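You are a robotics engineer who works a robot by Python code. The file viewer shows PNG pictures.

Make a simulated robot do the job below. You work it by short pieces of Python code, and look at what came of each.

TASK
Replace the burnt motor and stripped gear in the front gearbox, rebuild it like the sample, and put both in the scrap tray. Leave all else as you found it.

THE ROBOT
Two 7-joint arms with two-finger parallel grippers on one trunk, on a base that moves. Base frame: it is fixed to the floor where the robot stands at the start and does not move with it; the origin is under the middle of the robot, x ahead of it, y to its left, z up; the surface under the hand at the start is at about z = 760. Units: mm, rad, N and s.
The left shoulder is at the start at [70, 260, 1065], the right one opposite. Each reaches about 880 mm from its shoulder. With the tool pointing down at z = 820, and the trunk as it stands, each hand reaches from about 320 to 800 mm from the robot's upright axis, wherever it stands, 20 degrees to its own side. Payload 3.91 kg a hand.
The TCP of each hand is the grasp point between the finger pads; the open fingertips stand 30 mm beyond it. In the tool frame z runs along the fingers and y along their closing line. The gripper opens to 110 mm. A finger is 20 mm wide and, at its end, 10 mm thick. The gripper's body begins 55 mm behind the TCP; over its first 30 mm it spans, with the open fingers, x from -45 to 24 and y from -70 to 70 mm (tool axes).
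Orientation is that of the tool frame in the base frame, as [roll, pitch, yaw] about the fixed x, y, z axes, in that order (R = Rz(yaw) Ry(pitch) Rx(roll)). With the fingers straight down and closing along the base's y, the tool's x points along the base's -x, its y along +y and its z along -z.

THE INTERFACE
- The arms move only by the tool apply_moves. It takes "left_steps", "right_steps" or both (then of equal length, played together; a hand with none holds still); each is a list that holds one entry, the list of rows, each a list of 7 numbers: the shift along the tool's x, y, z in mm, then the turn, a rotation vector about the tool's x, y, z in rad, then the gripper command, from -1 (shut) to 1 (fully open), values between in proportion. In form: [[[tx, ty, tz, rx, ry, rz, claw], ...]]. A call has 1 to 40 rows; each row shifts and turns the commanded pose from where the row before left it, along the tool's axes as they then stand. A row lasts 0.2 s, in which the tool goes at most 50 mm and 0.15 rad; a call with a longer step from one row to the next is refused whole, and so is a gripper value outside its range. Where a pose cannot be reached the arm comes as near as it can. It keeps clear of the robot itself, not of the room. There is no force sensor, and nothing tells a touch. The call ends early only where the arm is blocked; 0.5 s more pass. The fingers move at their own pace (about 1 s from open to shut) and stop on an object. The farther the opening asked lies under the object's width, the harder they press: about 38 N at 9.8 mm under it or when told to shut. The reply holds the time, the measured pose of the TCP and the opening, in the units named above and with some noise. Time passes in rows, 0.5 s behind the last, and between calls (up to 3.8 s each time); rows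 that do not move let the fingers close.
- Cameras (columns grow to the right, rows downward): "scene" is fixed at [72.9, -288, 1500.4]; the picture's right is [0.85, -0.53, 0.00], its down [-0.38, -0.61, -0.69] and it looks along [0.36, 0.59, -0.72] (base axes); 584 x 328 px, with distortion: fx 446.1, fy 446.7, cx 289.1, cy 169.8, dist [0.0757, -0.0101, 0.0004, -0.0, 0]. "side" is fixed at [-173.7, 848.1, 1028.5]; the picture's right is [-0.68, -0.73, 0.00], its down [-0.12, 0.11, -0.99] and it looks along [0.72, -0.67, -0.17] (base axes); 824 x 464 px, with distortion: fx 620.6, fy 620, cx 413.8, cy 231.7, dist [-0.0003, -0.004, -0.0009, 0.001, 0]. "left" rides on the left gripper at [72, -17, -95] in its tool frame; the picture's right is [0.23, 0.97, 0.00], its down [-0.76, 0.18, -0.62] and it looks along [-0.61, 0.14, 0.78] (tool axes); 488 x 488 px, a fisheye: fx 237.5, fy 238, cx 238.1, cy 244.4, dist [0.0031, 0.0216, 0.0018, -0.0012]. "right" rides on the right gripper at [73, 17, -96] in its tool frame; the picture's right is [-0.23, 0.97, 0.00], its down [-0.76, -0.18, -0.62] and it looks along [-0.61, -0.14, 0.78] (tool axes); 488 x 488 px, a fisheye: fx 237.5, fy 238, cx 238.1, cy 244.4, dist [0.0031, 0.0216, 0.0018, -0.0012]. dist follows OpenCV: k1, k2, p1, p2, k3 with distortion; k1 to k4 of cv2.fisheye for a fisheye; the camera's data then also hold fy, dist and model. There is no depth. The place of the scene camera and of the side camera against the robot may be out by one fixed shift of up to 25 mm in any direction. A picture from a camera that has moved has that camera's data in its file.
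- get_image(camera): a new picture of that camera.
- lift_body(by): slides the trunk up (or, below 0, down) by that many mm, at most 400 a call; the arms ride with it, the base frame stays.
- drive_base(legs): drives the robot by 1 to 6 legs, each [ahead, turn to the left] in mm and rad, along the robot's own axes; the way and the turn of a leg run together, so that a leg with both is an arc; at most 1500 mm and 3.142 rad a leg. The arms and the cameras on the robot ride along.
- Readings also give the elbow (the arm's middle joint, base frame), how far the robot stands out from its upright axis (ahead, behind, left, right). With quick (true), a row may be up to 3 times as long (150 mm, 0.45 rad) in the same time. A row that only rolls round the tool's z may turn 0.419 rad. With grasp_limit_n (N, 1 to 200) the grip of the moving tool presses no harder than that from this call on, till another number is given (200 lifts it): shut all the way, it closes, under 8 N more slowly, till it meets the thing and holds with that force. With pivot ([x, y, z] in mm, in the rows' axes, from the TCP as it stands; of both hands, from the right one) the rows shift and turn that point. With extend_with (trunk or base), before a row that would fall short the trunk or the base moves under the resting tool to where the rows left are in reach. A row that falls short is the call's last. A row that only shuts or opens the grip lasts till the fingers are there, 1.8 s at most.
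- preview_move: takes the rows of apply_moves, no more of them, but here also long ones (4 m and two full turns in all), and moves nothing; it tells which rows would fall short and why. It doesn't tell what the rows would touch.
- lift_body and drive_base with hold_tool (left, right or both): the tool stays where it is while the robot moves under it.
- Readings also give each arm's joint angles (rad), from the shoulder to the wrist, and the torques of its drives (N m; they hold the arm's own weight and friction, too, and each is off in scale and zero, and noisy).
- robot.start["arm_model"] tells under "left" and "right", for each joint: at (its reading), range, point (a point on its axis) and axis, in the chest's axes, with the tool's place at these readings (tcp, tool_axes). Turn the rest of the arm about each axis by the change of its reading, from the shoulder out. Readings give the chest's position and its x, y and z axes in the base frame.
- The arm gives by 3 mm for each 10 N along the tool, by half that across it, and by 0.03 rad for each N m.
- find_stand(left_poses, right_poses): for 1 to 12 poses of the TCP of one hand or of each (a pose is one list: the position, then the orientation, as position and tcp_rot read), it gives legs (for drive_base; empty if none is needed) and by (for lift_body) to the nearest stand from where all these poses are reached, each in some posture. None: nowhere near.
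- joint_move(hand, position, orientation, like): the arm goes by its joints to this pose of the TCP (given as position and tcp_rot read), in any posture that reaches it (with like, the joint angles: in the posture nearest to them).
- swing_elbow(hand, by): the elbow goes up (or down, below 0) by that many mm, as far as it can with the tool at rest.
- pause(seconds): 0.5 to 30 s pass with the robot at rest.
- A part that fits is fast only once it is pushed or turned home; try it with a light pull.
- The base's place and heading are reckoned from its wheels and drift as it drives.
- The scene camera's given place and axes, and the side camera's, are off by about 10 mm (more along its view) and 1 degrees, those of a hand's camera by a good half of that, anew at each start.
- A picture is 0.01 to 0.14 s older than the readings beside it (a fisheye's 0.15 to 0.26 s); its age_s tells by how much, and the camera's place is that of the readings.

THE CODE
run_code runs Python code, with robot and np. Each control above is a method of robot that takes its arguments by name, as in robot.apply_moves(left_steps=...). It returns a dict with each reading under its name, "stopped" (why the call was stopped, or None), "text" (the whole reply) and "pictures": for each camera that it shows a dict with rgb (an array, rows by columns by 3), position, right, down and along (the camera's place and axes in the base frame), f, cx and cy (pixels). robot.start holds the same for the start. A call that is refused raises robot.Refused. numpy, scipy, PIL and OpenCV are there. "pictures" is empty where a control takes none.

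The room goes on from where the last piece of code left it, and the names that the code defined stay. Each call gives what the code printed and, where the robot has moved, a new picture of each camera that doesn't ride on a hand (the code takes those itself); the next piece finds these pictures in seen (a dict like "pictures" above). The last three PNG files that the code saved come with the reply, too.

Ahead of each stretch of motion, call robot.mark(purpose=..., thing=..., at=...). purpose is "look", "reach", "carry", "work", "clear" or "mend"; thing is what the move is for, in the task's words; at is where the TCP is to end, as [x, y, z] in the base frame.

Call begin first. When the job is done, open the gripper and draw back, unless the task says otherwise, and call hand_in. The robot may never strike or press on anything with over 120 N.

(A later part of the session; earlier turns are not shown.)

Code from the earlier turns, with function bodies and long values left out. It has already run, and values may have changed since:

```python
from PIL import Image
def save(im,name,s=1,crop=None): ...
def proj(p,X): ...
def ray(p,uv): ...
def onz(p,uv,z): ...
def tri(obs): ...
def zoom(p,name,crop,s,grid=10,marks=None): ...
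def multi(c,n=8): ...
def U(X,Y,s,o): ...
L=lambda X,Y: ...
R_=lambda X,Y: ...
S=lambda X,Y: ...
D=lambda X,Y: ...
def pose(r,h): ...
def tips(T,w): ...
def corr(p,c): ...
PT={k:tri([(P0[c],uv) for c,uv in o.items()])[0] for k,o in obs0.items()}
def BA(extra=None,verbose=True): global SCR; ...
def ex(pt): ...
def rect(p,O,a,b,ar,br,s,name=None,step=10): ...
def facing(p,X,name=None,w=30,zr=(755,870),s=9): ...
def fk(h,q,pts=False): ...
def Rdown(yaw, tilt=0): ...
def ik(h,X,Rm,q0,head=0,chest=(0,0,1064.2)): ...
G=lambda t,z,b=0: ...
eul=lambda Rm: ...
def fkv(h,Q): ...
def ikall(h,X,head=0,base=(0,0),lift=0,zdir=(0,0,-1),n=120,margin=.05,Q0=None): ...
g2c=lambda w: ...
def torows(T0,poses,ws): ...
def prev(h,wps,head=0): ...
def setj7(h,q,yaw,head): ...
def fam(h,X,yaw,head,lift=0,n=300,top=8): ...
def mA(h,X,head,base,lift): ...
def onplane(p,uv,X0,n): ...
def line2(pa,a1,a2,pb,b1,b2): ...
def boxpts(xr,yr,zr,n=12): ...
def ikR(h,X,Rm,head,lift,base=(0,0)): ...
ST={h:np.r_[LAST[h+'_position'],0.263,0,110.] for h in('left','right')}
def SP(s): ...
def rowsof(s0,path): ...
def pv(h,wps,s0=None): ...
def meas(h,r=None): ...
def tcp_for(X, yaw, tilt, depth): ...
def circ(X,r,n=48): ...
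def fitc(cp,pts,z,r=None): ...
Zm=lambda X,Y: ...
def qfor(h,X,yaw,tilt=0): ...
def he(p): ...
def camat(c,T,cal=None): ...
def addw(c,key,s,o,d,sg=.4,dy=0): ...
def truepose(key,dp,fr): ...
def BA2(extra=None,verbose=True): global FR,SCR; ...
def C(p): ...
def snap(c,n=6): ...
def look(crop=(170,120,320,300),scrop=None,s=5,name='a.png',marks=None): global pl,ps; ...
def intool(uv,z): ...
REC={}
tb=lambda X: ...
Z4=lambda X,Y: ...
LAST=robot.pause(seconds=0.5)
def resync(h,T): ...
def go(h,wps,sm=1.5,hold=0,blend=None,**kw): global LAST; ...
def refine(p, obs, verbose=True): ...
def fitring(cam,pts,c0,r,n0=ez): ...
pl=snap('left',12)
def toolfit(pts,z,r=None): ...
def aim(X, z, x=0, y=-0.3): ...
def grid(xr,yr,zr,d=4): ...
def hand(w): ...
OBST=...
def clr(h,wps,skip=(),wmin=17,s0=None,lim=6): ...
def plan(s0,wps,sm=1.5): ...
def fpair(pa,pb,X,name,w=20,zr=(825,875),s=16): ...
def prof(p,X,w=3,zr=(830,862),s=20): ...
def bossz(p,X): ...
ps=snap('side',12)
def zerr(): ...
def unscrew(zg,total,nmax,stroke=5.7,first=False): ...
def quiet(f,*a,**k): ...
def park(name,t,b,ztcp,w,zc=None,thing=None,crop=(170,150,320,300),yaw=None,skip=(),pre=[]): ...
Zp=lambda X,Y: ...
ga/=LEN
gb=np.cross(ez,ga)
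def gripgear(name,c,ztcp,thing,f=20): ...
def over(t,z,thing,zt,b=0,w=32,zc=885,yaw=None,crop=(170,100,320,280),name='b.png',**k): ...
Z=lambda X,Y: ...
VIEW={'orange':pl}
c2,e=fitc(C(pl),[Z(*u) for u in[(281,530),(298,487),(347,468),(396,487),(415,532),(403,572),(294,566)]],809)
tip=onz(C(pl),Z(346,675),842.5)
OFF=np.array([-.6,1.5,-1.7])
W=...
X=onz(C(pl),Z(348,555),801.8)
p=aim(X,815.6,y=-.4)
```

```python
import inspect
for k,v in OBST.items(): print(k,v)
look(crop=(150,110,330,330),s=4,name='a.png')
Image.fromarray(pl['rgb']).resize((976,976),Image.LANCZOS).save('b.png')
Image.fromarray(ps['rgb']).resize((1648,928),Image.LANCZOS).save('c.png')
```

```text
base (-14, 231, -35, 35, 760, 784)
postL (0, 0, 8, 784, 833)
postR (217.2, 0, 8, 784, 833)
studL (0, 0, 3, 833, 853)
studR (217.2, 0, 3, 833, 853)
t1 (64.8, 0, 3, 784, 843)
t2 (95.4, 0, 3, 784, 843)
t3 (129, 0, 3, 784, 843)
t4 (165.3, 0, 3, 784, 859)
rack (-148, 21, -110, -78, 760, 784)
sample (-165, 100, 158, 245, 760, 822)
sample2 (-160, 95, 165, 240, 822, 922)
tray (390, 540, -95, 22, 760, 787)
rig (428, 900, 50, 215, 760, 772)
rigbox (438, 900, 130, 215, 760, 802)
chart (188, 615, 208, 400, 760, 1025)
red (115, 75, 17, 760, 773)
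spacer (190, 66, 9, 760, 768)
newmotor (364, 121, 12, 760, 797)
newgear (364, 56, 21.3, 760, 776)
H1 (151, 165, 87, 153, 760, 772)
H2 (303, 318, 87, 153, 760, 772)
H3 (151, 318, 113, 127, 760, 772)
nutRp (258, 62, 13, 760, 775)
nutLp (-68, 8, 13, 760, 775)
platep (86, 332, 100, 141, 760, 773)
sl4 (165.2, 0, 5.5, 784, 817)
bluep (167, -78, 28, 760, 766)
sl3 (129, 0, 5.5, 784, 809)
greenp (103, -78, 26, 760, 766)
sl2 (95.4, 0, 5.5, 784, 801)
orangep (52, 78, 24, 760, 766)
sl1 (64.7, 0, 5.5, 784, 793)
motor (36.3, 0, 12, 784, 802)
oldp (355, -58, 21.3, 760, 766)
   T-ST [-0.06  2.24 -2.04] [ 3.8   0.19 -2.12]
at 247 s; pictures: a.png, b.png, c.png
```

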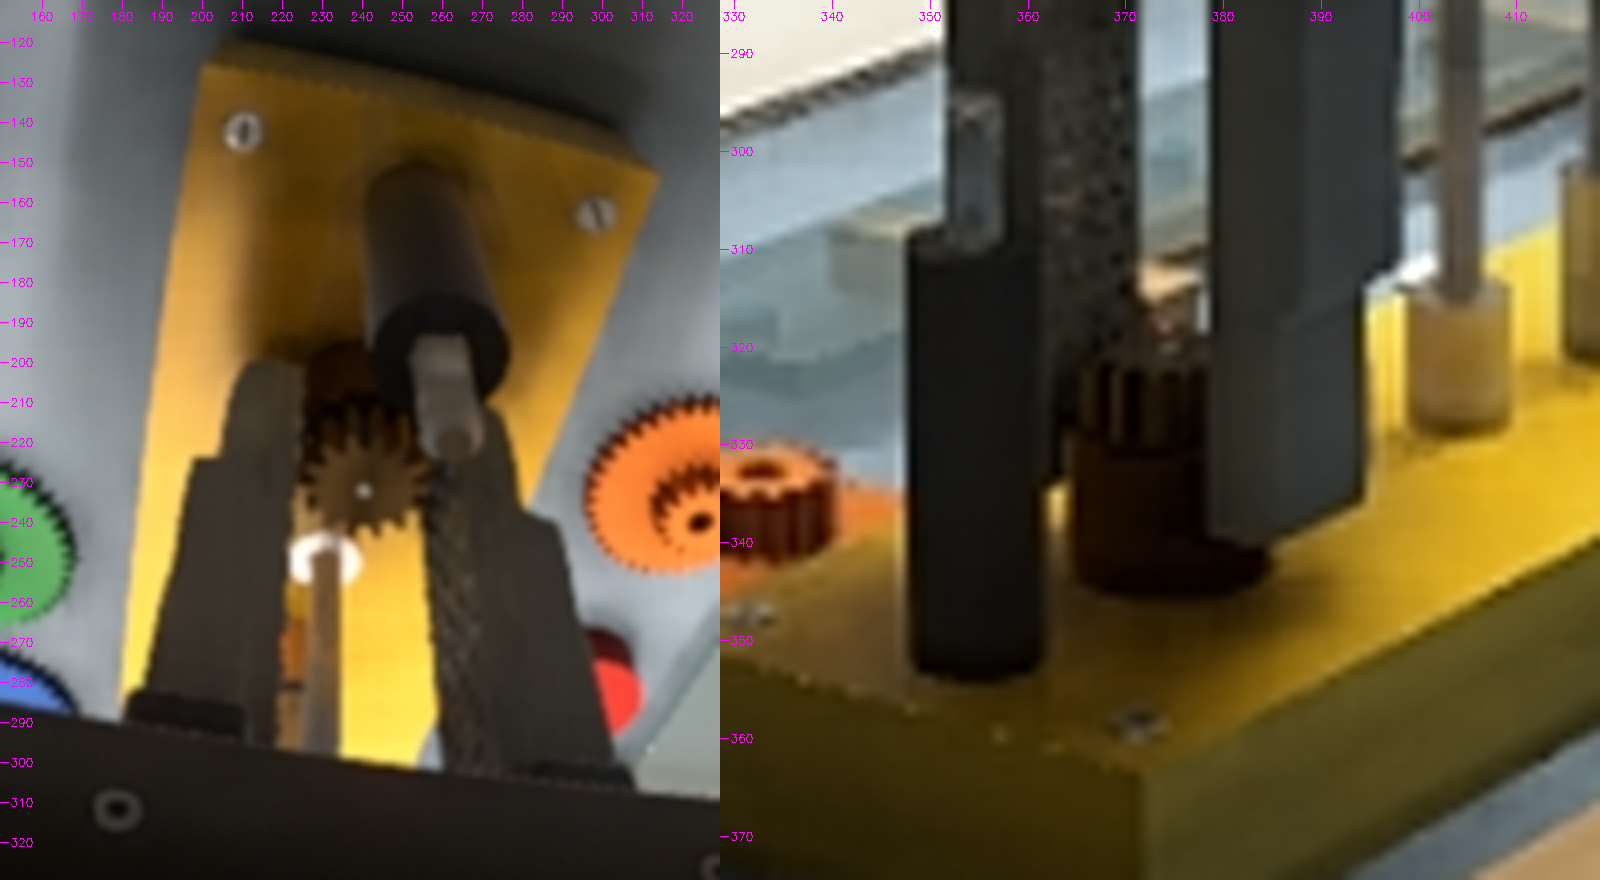

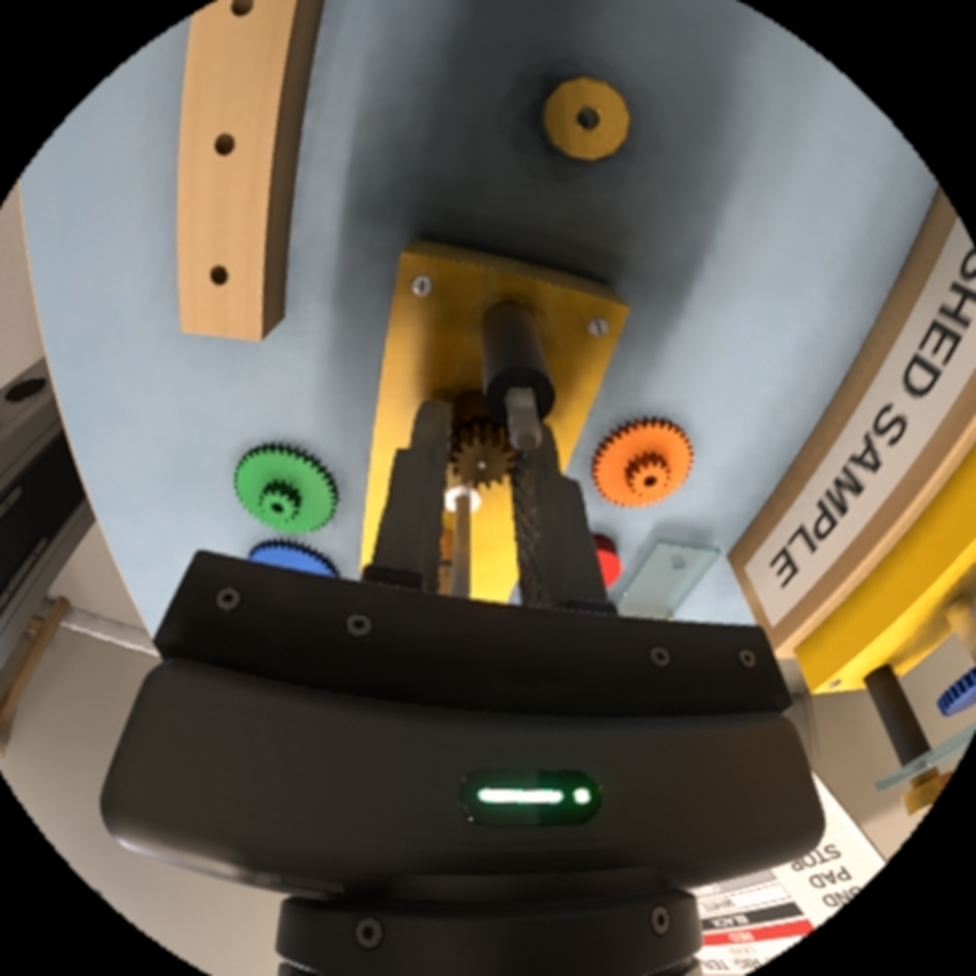

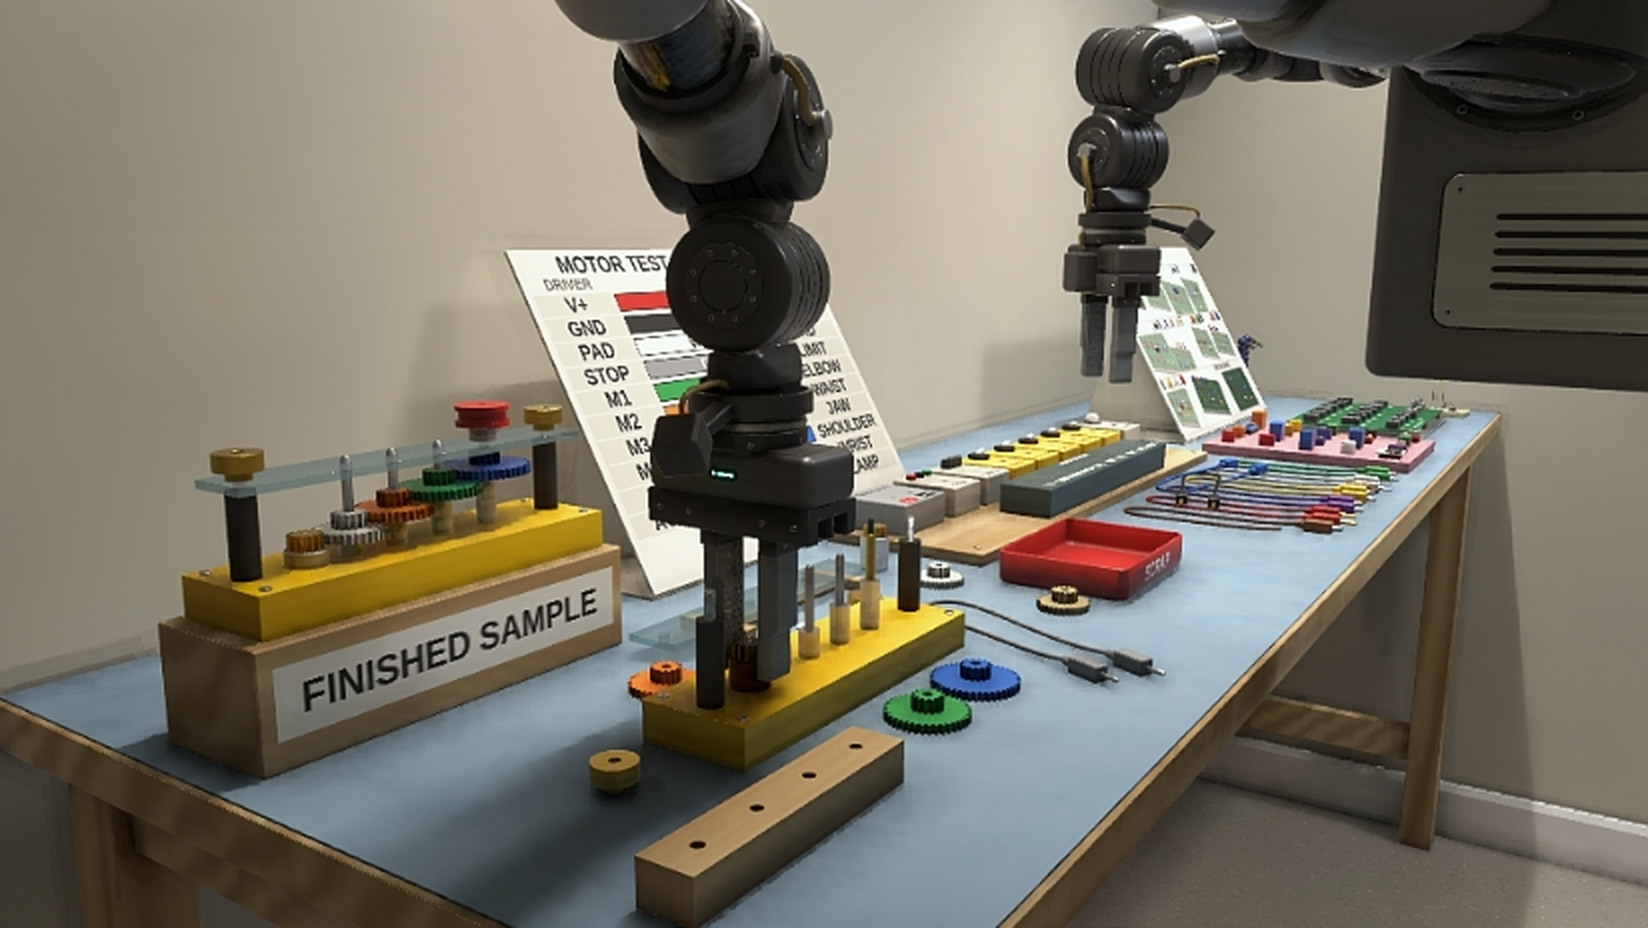

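```python
robot.mark(purpose='work',thing='burnt motor',at=[337.8,388.3,867])
go('left',[dict(d=(0,0,14),v=6),dict(d=(0,0,28),v=12)],sm=1,hold=2)
look(crop=(180,160,310,300),s=6,name='a.png',scrop=(335,265,420,365));REC['motor']['clear']=dict(ST=ST['left'].copy(),pl=pl,ps=ps)
```

```text
left t 248.5 rows 8 cmd [337.76 388.27 866.77  -1.35   0.     0.  ] err [ 0.54  2.33 -0.97] [ 3.  0. -3.] w 22.4 q [ 1.84  0.74 -2.09  2.18 -1.19 -0.02  1.35] tq [18.02 -1.89  6.6  -1.18 -0.04 -0.1   0.21]
   T-ST [ 0.39  2.23 -1.43] [ 3.02 -0.13 -1.77]
at 249 s; pictures: scene, side, a.png
```

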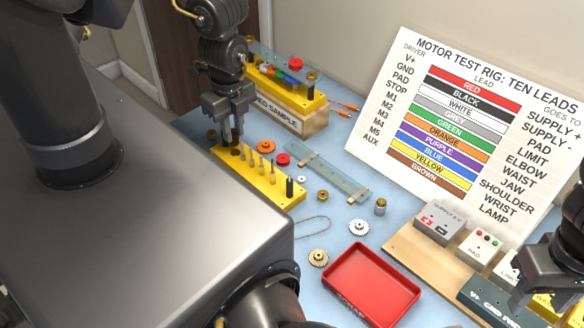

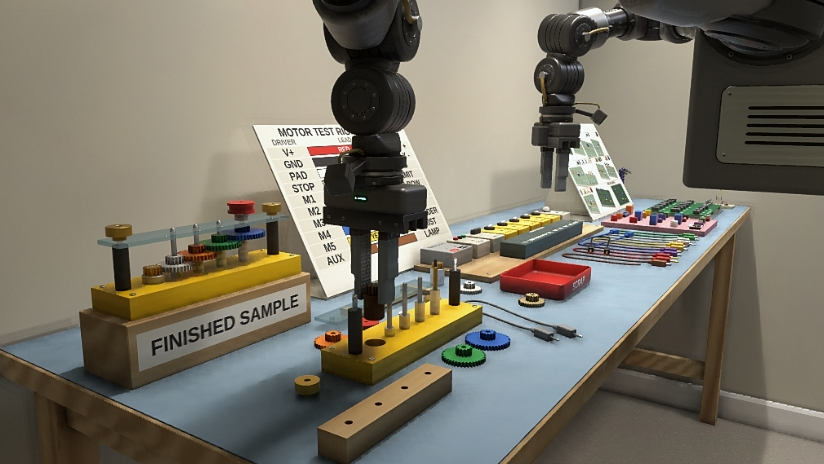

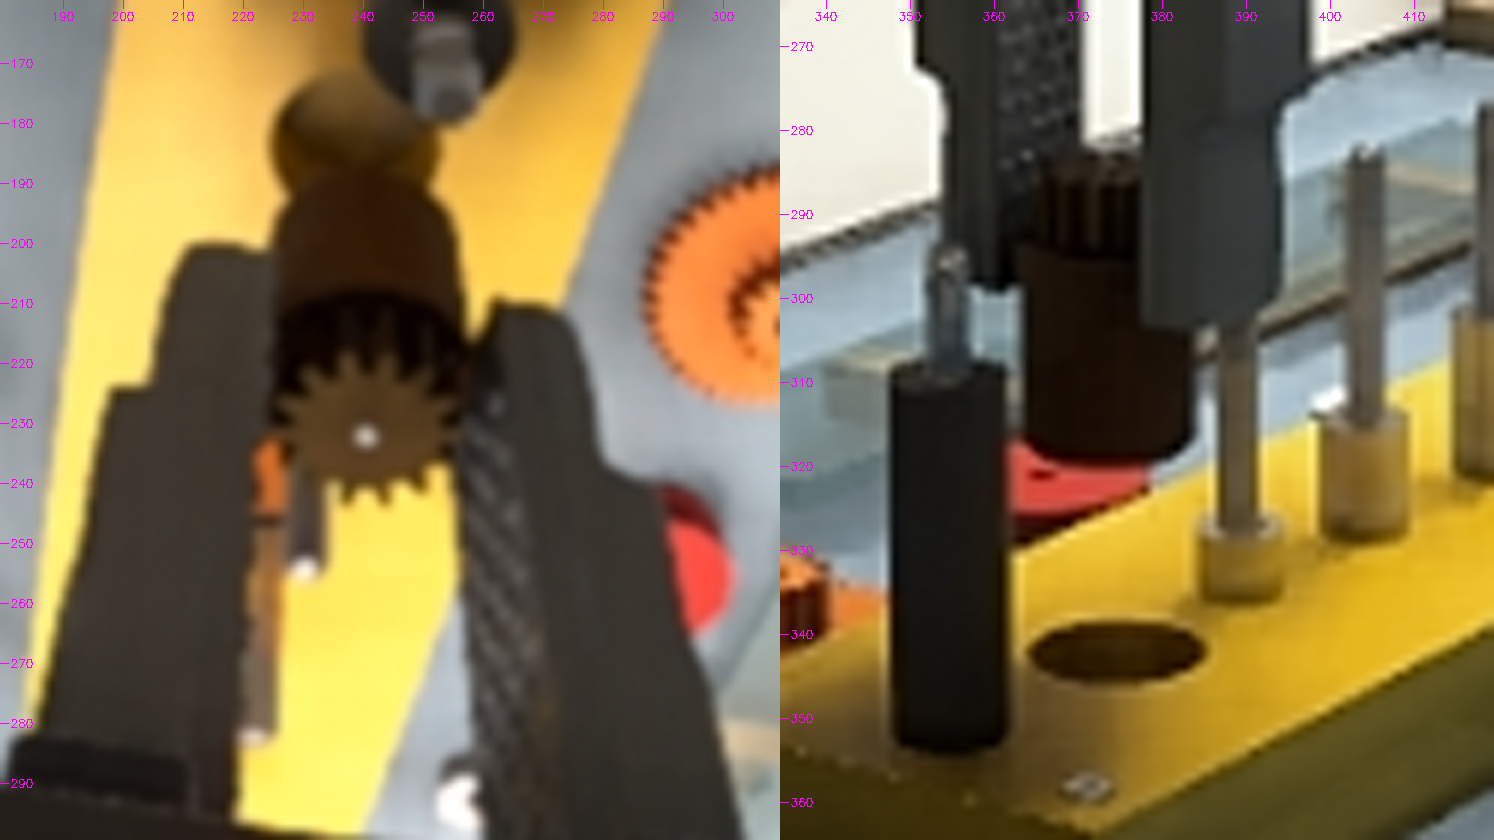

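```python
Xm=G(36.1,0,.4)
a=facing(ps,Xm,w=25,zr=(775,870),s=10)
b=rect(pl,G(36.1,784,.4),ga,gb,(-25,25),(-25,25),19,None,5)
Image.fromarray(np.hstack([a[:950],b[:950]])).save('a.png')
print(REC['motor']['ST'],REC['motor']['pl']['T'][0],PT['m'])
# view of new motor and new gear from earlier pictures
p=REC['old']['park']['pl']
Image.fromarray(p['rgb']).resize((976,976),Image.LANCZOS).save('b.png')
```

```text
[337.76 388.27 816.77  -1.35   0.     0.  ] [335.41 390.51 815.29] [337.78 390.47 801.77]
at 249 s; pictures: a.png, b.png
```

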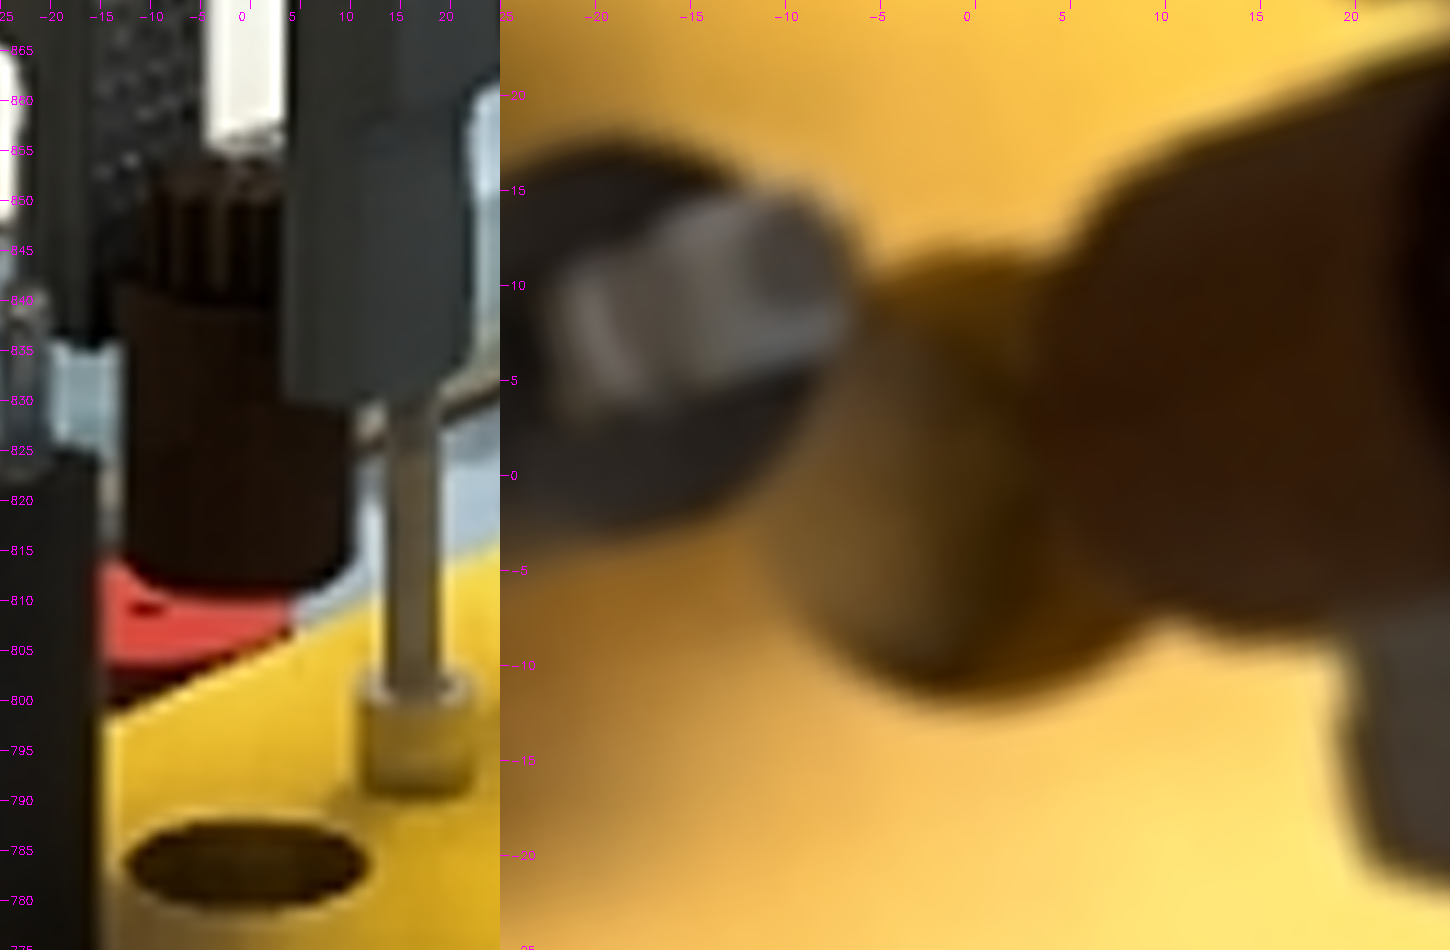

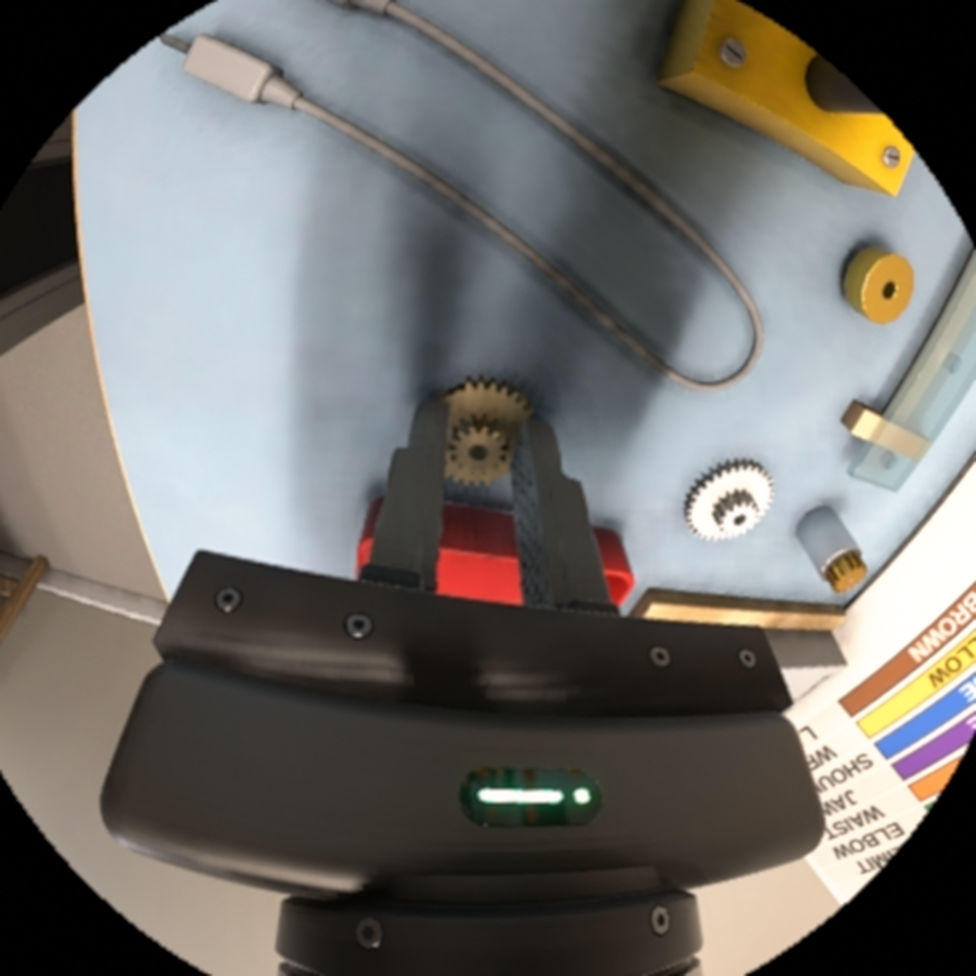

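```python
p=REC['old']['park']['pl']
for u in [(380,165),(355,193),(377,180),(330,185)]: print(tb(onz(C(p),np.array(u,float),761.5)))
OBST.pop('motor')
park('burnt',357,-2,810.6,36,zc=925,thing='burnt motor',pre=[dict(z=922,v=25)],yaw=-1.35,crop=(170,150,320,300))
OBST['burntp']=(357,-2,12,760,797)
Image.fromarray(pl['rgb']).resize((976,976),Image.LANCZOS).save('b.png')
```

```text
[293.39  26.49 761.5 ]
[319.28  17.87 761.5 ]
[304.38  30.11 761.5 ]
[319.24  -3.55 761.5 ]
   near: {}
left t 252.5 rows 19 cmd [406.59  75.38 812.3   -1.35   0.     0.  ] err [-0.39  1.92  0.2 ] [3. 0. 0.] w 22.4 q [ 1.69 -0.15 -2.    1.75 -1.11  0.04  1.83] tq [19.59  2.65  6.69 -1.58 -0.12 -0.09  0.21]
left t 253.3 rows 1 cmd [406.59  75.38 812.3   -1.35   0.    36.  ] err [-0.39  2.32 -0.2 ] [3. 0. 1.] w 36.6 q [ 1.69 -0.15 -2.    1.75 -1.11  0.04  1.83] tq [19.99  1.41  7.08 -1.32 -0.12 -0.06  0.23]
   T-ST [-0.2   1.15 -1.21] [2.86 0.48 2.07]
at 253 s; pictures: scene, side, a.png, b.png
```

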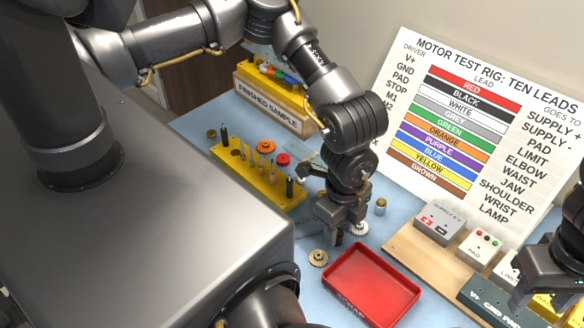

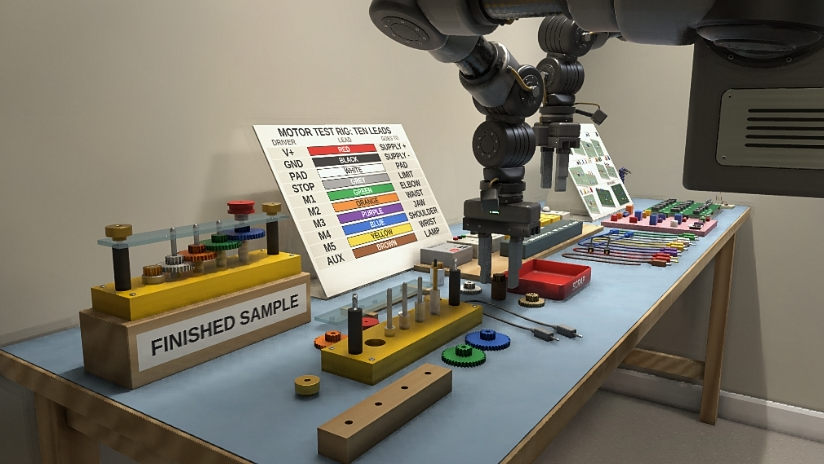

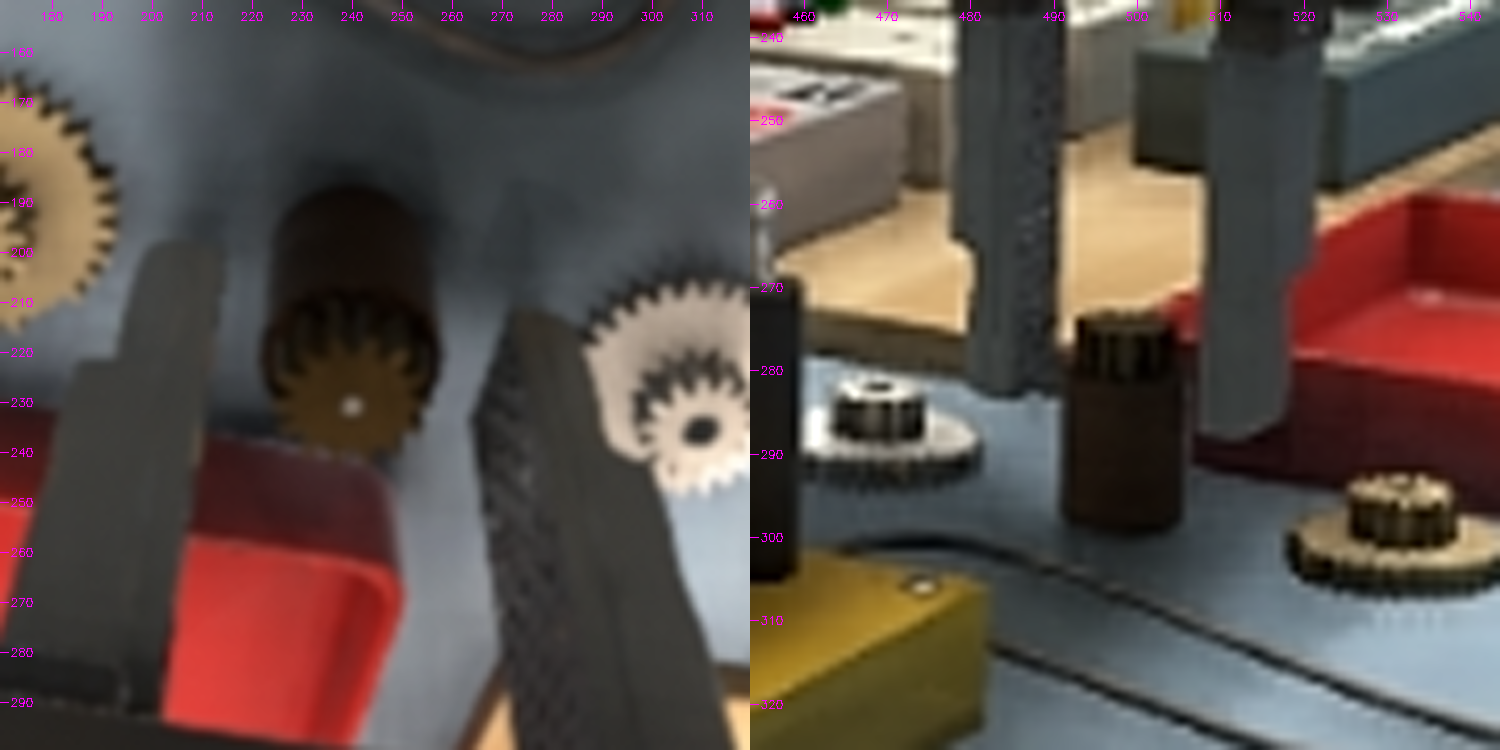

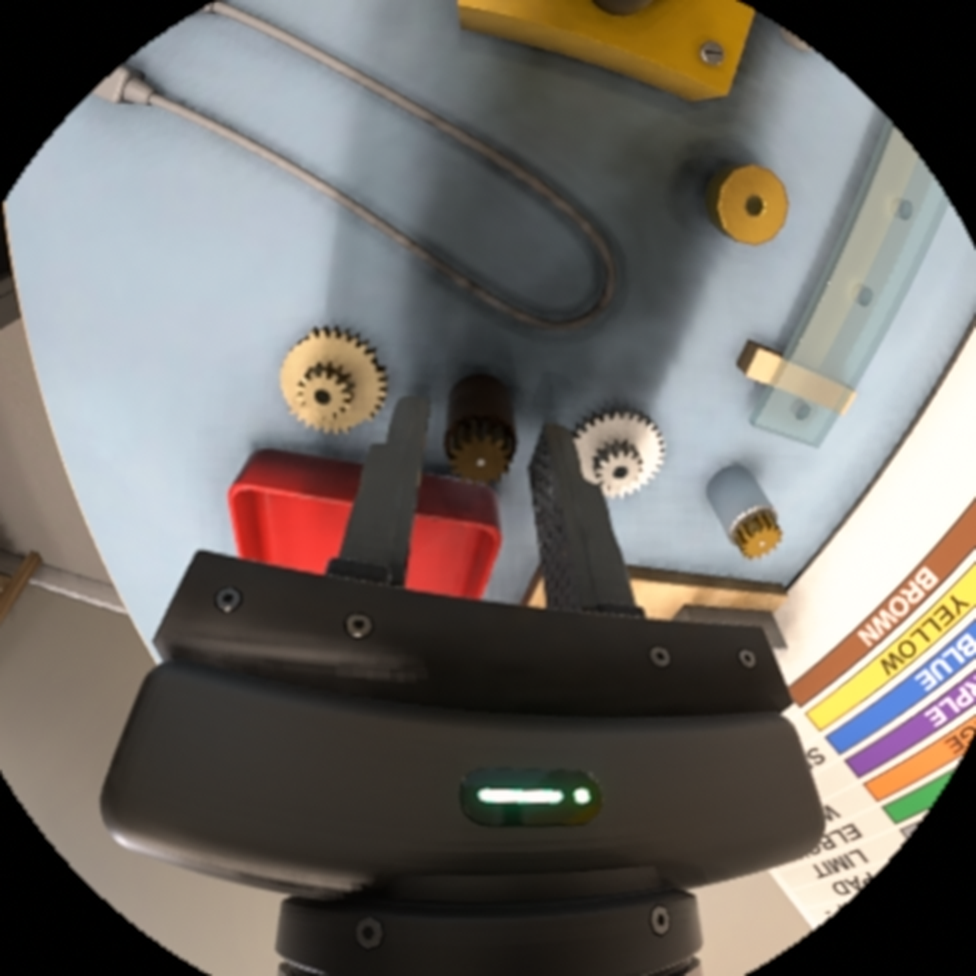

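```python
p=REC['old']['park']['pl']
a=zoom(pl,None,(345,225,405,290),12,5);b=zoom(p,None,(385,240,445,305),12,5)
Image.fromarray(np.hstack([a,b])).save('a.png')
a=zoom(pl,None,(280,195,340,260),12,5);b=zoom(p,None,(335,220,395,285),12,5)
Image.fromarray(np.hstack([a,b])).save('b.png')
```

```text
at 253 s; pictures: a.png, b.png
```

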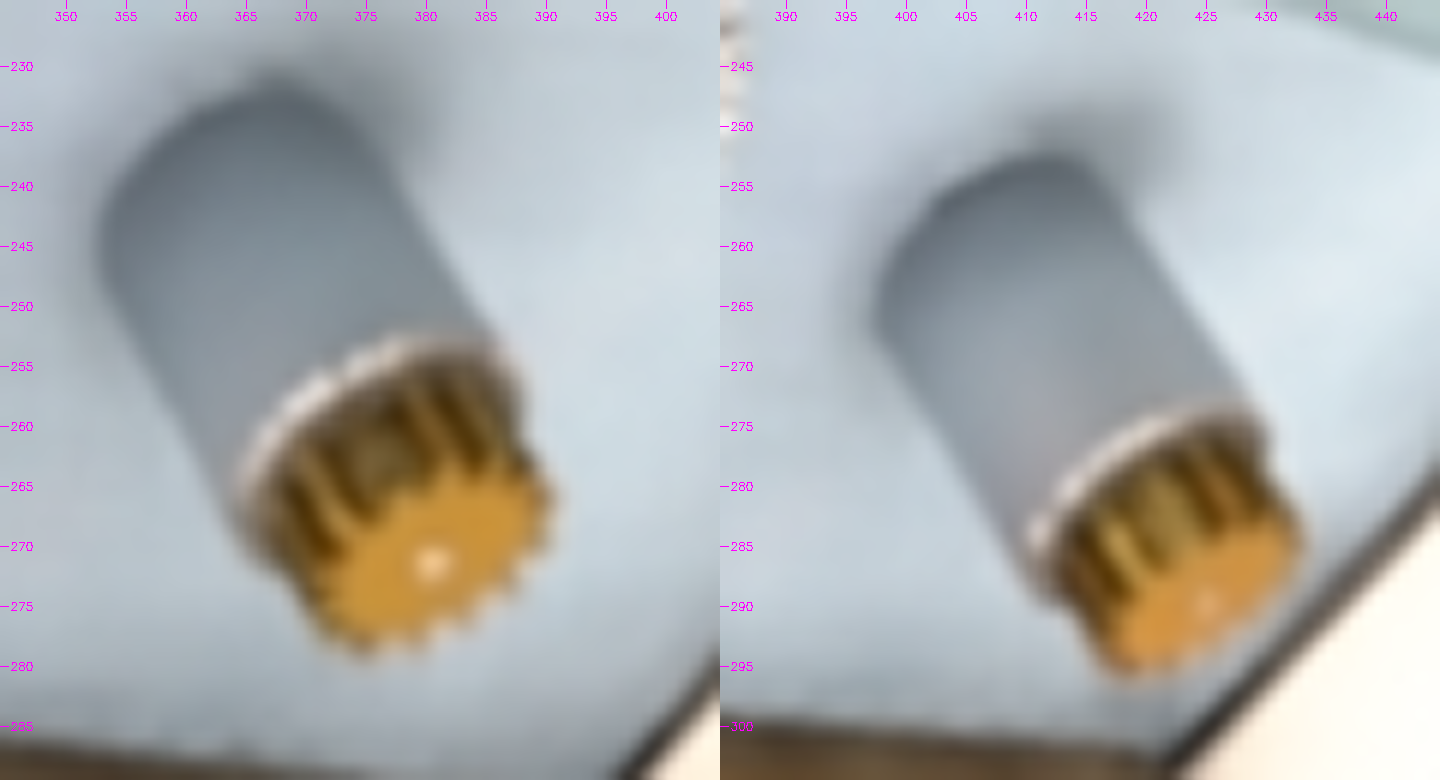

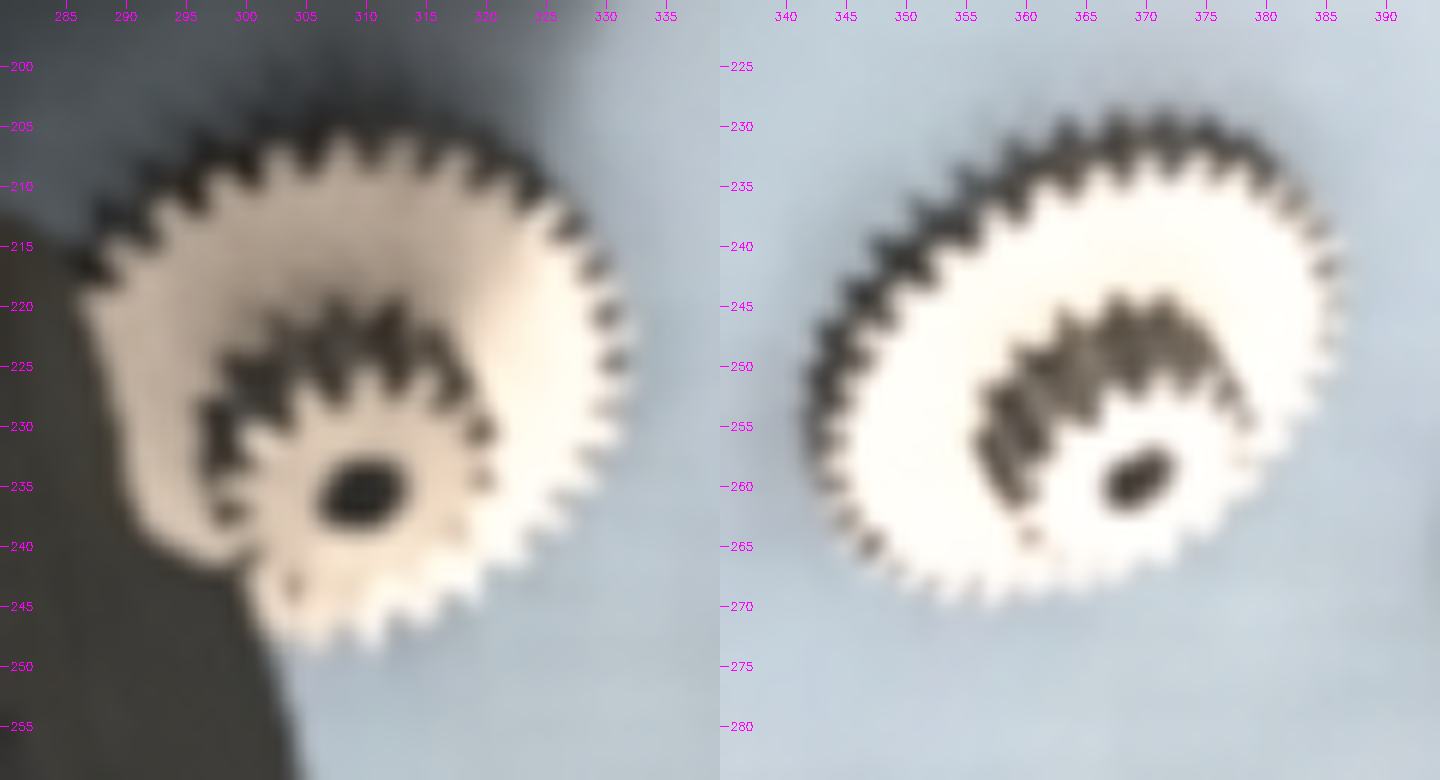

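```python
p=REC['old']['park']['pl']
print(tri([(C(pl),np.array([380.5,271.5])),(C(p),np.array([425.1,289.7]))]))
for z in(796.5,797.3): print(onz(C(pl),np.array([380.5,271.5]),z),onz(C(p),np.array([425.1,289.7]),z))
print(tri([(C(pl),np.array([309.7,235.6])),(C(p),np.array([369.4,259.4]))]))
print(onz(C(pl),np.array([309.7,235.6]),776),onz(C(p),np.array([369.4,259.4]),776))
print('burnt',onz(C(pl),np.array([240,230.5]),797.3),pl['T'][0])
print(intool((240.5,231.7),13.5))
```

```text
(array([522.95,  92.98, 800.2 ]), [array([ 0.1, -0.3]), array([-0.1,  0.2])])
[528.19  90.73 796.5 ] [530.42  91.35 796.5 ]
[527.09  91.16 797.3 ] [528.75  91.76 797.3 ]
(array([463.17,  81.45, 774.61]), [array([ 0.1, -0.2]), array([-0.1,  0.2])])
[462.26  82.01 776.  ] [461.42  82.31 776.  ]
burnt [405.71  77.15 797.3 ] [406.39  76.53 811.09]
[ 0.1  -0.08 13.5 ]
at 253 s; pictures: none, as the robot has not moved
```

```python
nm=np.array([527.3,92.0,0.])
OBST['newmotor']=(tb(nm)[0],tb(nm)[1],12,760,797);print(OBST['newmotor'])
p=nm+[0,0,834]-OFF
W=[dict(z=842,v=16),dict(p=p+[0,0,12],v=30,w=38),dict(p=p,v=8)]
clr('left',W+[dict(z=812.5)])
robot.mark(purpose='reach',thing='new motor',at=[527.3,92,811])
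go('left',W,hold=2);look(crop=(180,150,310,280),s=6,name='a.png')
```

```text
(np.float64(368.9738674942038), np.float64(119.65991992053283), 12, 760, 797)
   near: {'burntp': 5.6}
left t 255.6 rows 11 cmd [527.9   90.5  835.7   -1.35   0.    38.  ] err [-0.2  0.9 -1.7] [-3.  3.  1.] w 38.4 q [ 1.7  -0.22 -2.08  1.22 -1.1   0.3   1.44] tq [23.06  3.04  6.27 -2.68 -0.14 -0.12  0.26]
   T-ST [-0.4   0.55 -2.02] [-2.27  1.94  1.59]
at 256 s; pictures: scene, side, a.png
```

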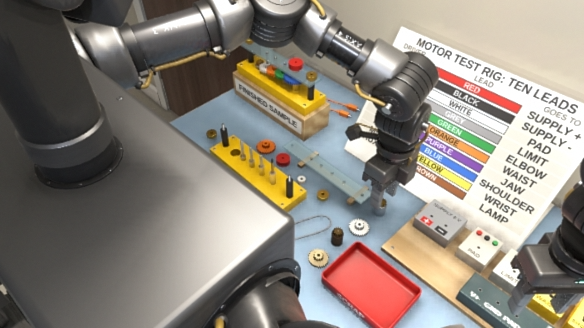

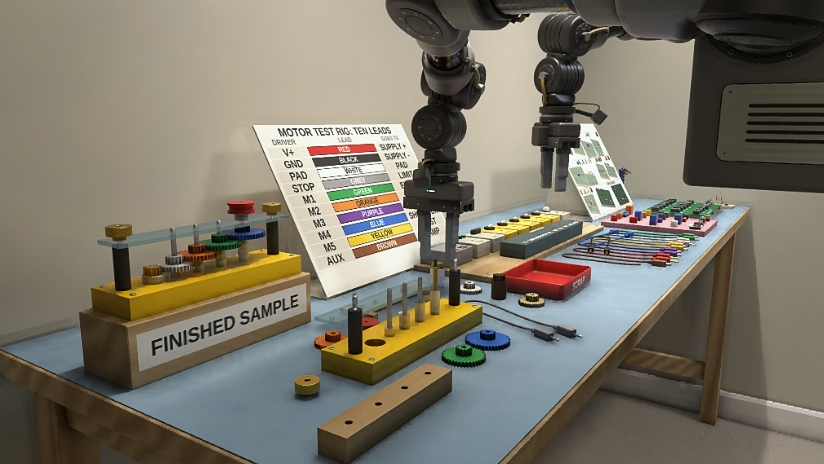

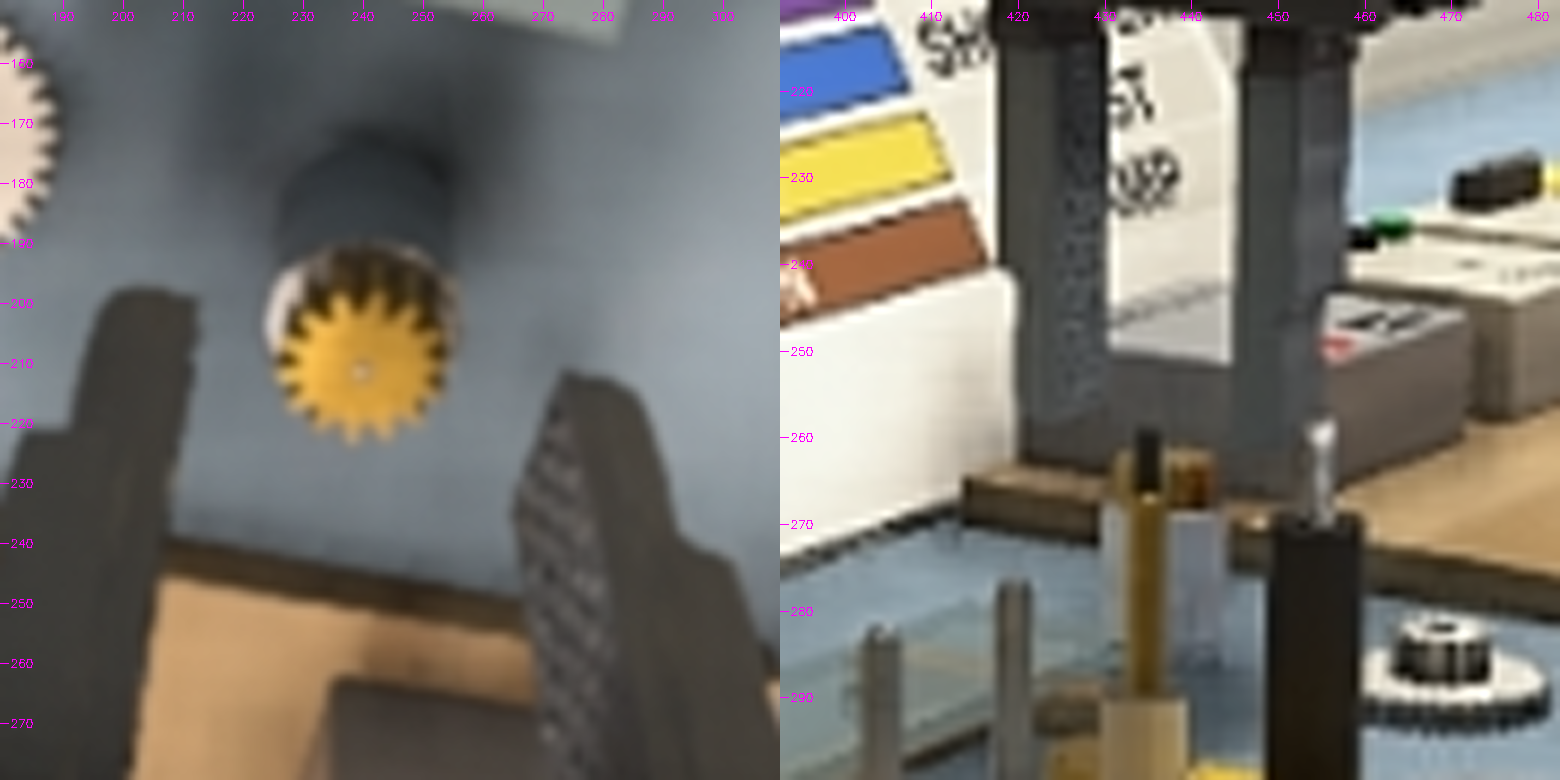

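```python
X=onz(C(pl),np.array([239.8,211.3]),797.3);print(X)
p=aim(X,811.0,y=-.25);print(p)
robot.mark(purpose='reach',thing='new motor',at=list(p))
go('left',[dict(p=p+[0,0,7],v=9,w=34),dict(p=p,v=5)])
go('left',[dict(w=0,n=1)],sm=0,grasp_limit_n=38)
look(crop=(180,150,310,280),s=6,name='a.png');REC['newmotor']=dict(ST=ST['left'].copy(),pl=pl,ps=ps)
```

```text
[526.93  91.32 797.3 ]
[527.57  90.82 813.02]
left t 256.8 rows 5 cmd [527.57  90.82 813.02  -1.35   0.    34.  ] err [-0.27  2.28 -0.12] [-3.  5.  1.] w 34.0 q [ 1.66 -0.23 -2.1   1.19 -1.08  0.28  1.42] tq [23.17  1.57  5.69 -3.05 -0.09 -0.03  0.2 ]
left t 257.6 rows 1 cmd [527.57  90.82 813.02  -1.35   0.     0.  ] err [-1.47  1.68 -0.52] [-3.  3.  1.] w 22.5 q [ 1.66 -0.23 -2.1   1.19 -1.08  0.28  1.42] tq [22.7   1.78  5.74 -3.26 -0.12 -0.05  0.2 ]
   T-ST [-1.05  2.19 -0.83] [-1.98  2.84  0.99]
at 258 s; pictures: scene, side, a.png
```

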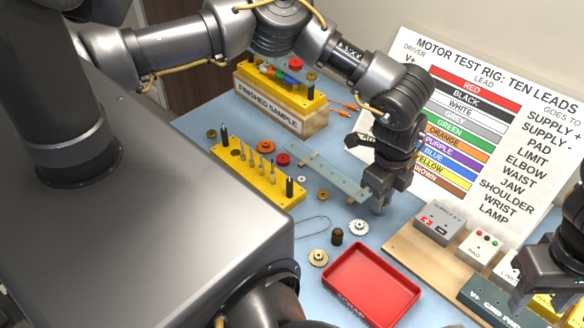

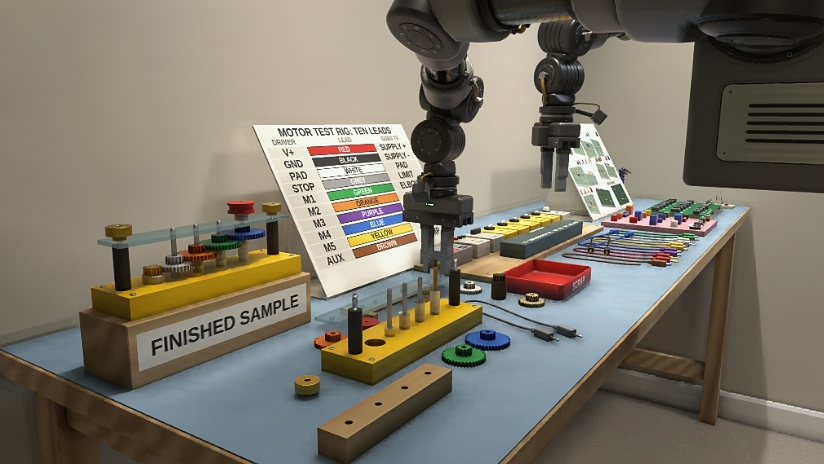

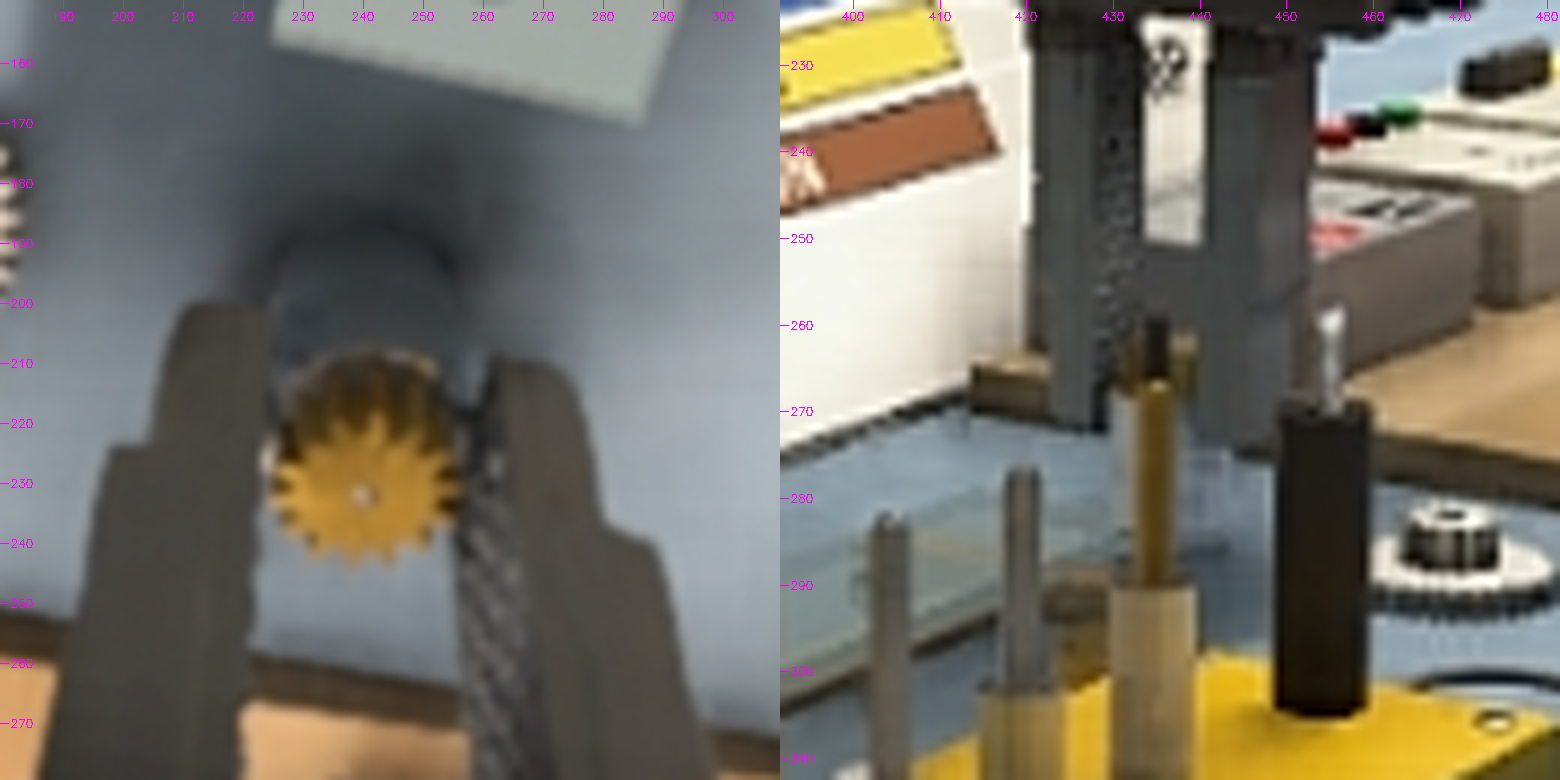

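```python
print(intool((240.2,232.0),14.9))
OBST.pop('newmotor')
p=REC['motor']['ST'][:3].copy();p[:2]-=ga[:2]*1.2;p[2]=843
W=[dict(d=(0,0,25),v=14),dict(p=G(330,925,95),v=32),dict(p=np.r_[p[:2],925],v=34),dict(p=p+[0,0,20],v=22),dict(p=p,v=7)]
clr('left',W)
robot.mark(purpose='carry',thing='new motor',at=[p[0],p[1],817])
go('left',W,hold=2);look(crop=(190,160,300,270),s=8,name='a.png',scrop=(345,300,405,360))
a=facing(ps,Xm,w=25,zr=(775,840),s=14);b=facing(REC['motor']['up']['ps'],Xm,w=25,zr=(775,840),s=14)
Image.fromarray(np.hstack([a,b])).save('b.png')
```

```text
[-1.18  0.05 14.9 ]
   near: {}
left t 262.5 rows 24 cmd [337.49 389.44 843.    -1.35   0.     0.  ] err [ 0.61  0.66 -1.1 ] [-1.  0. -2.] w 22.5 q [ 1.81  0.72 -2.15  2.15 -1.12 -0.07  1.32] tq [19.12 -0.98  6.68 -0.61 -0.14  0.03  0.24]
   T-ST [-0.21  2.19 -1.3 ] [-1.31 -0.08  0.4 ]
at 263 s; pictures: scene, side, a.png, b.png
```

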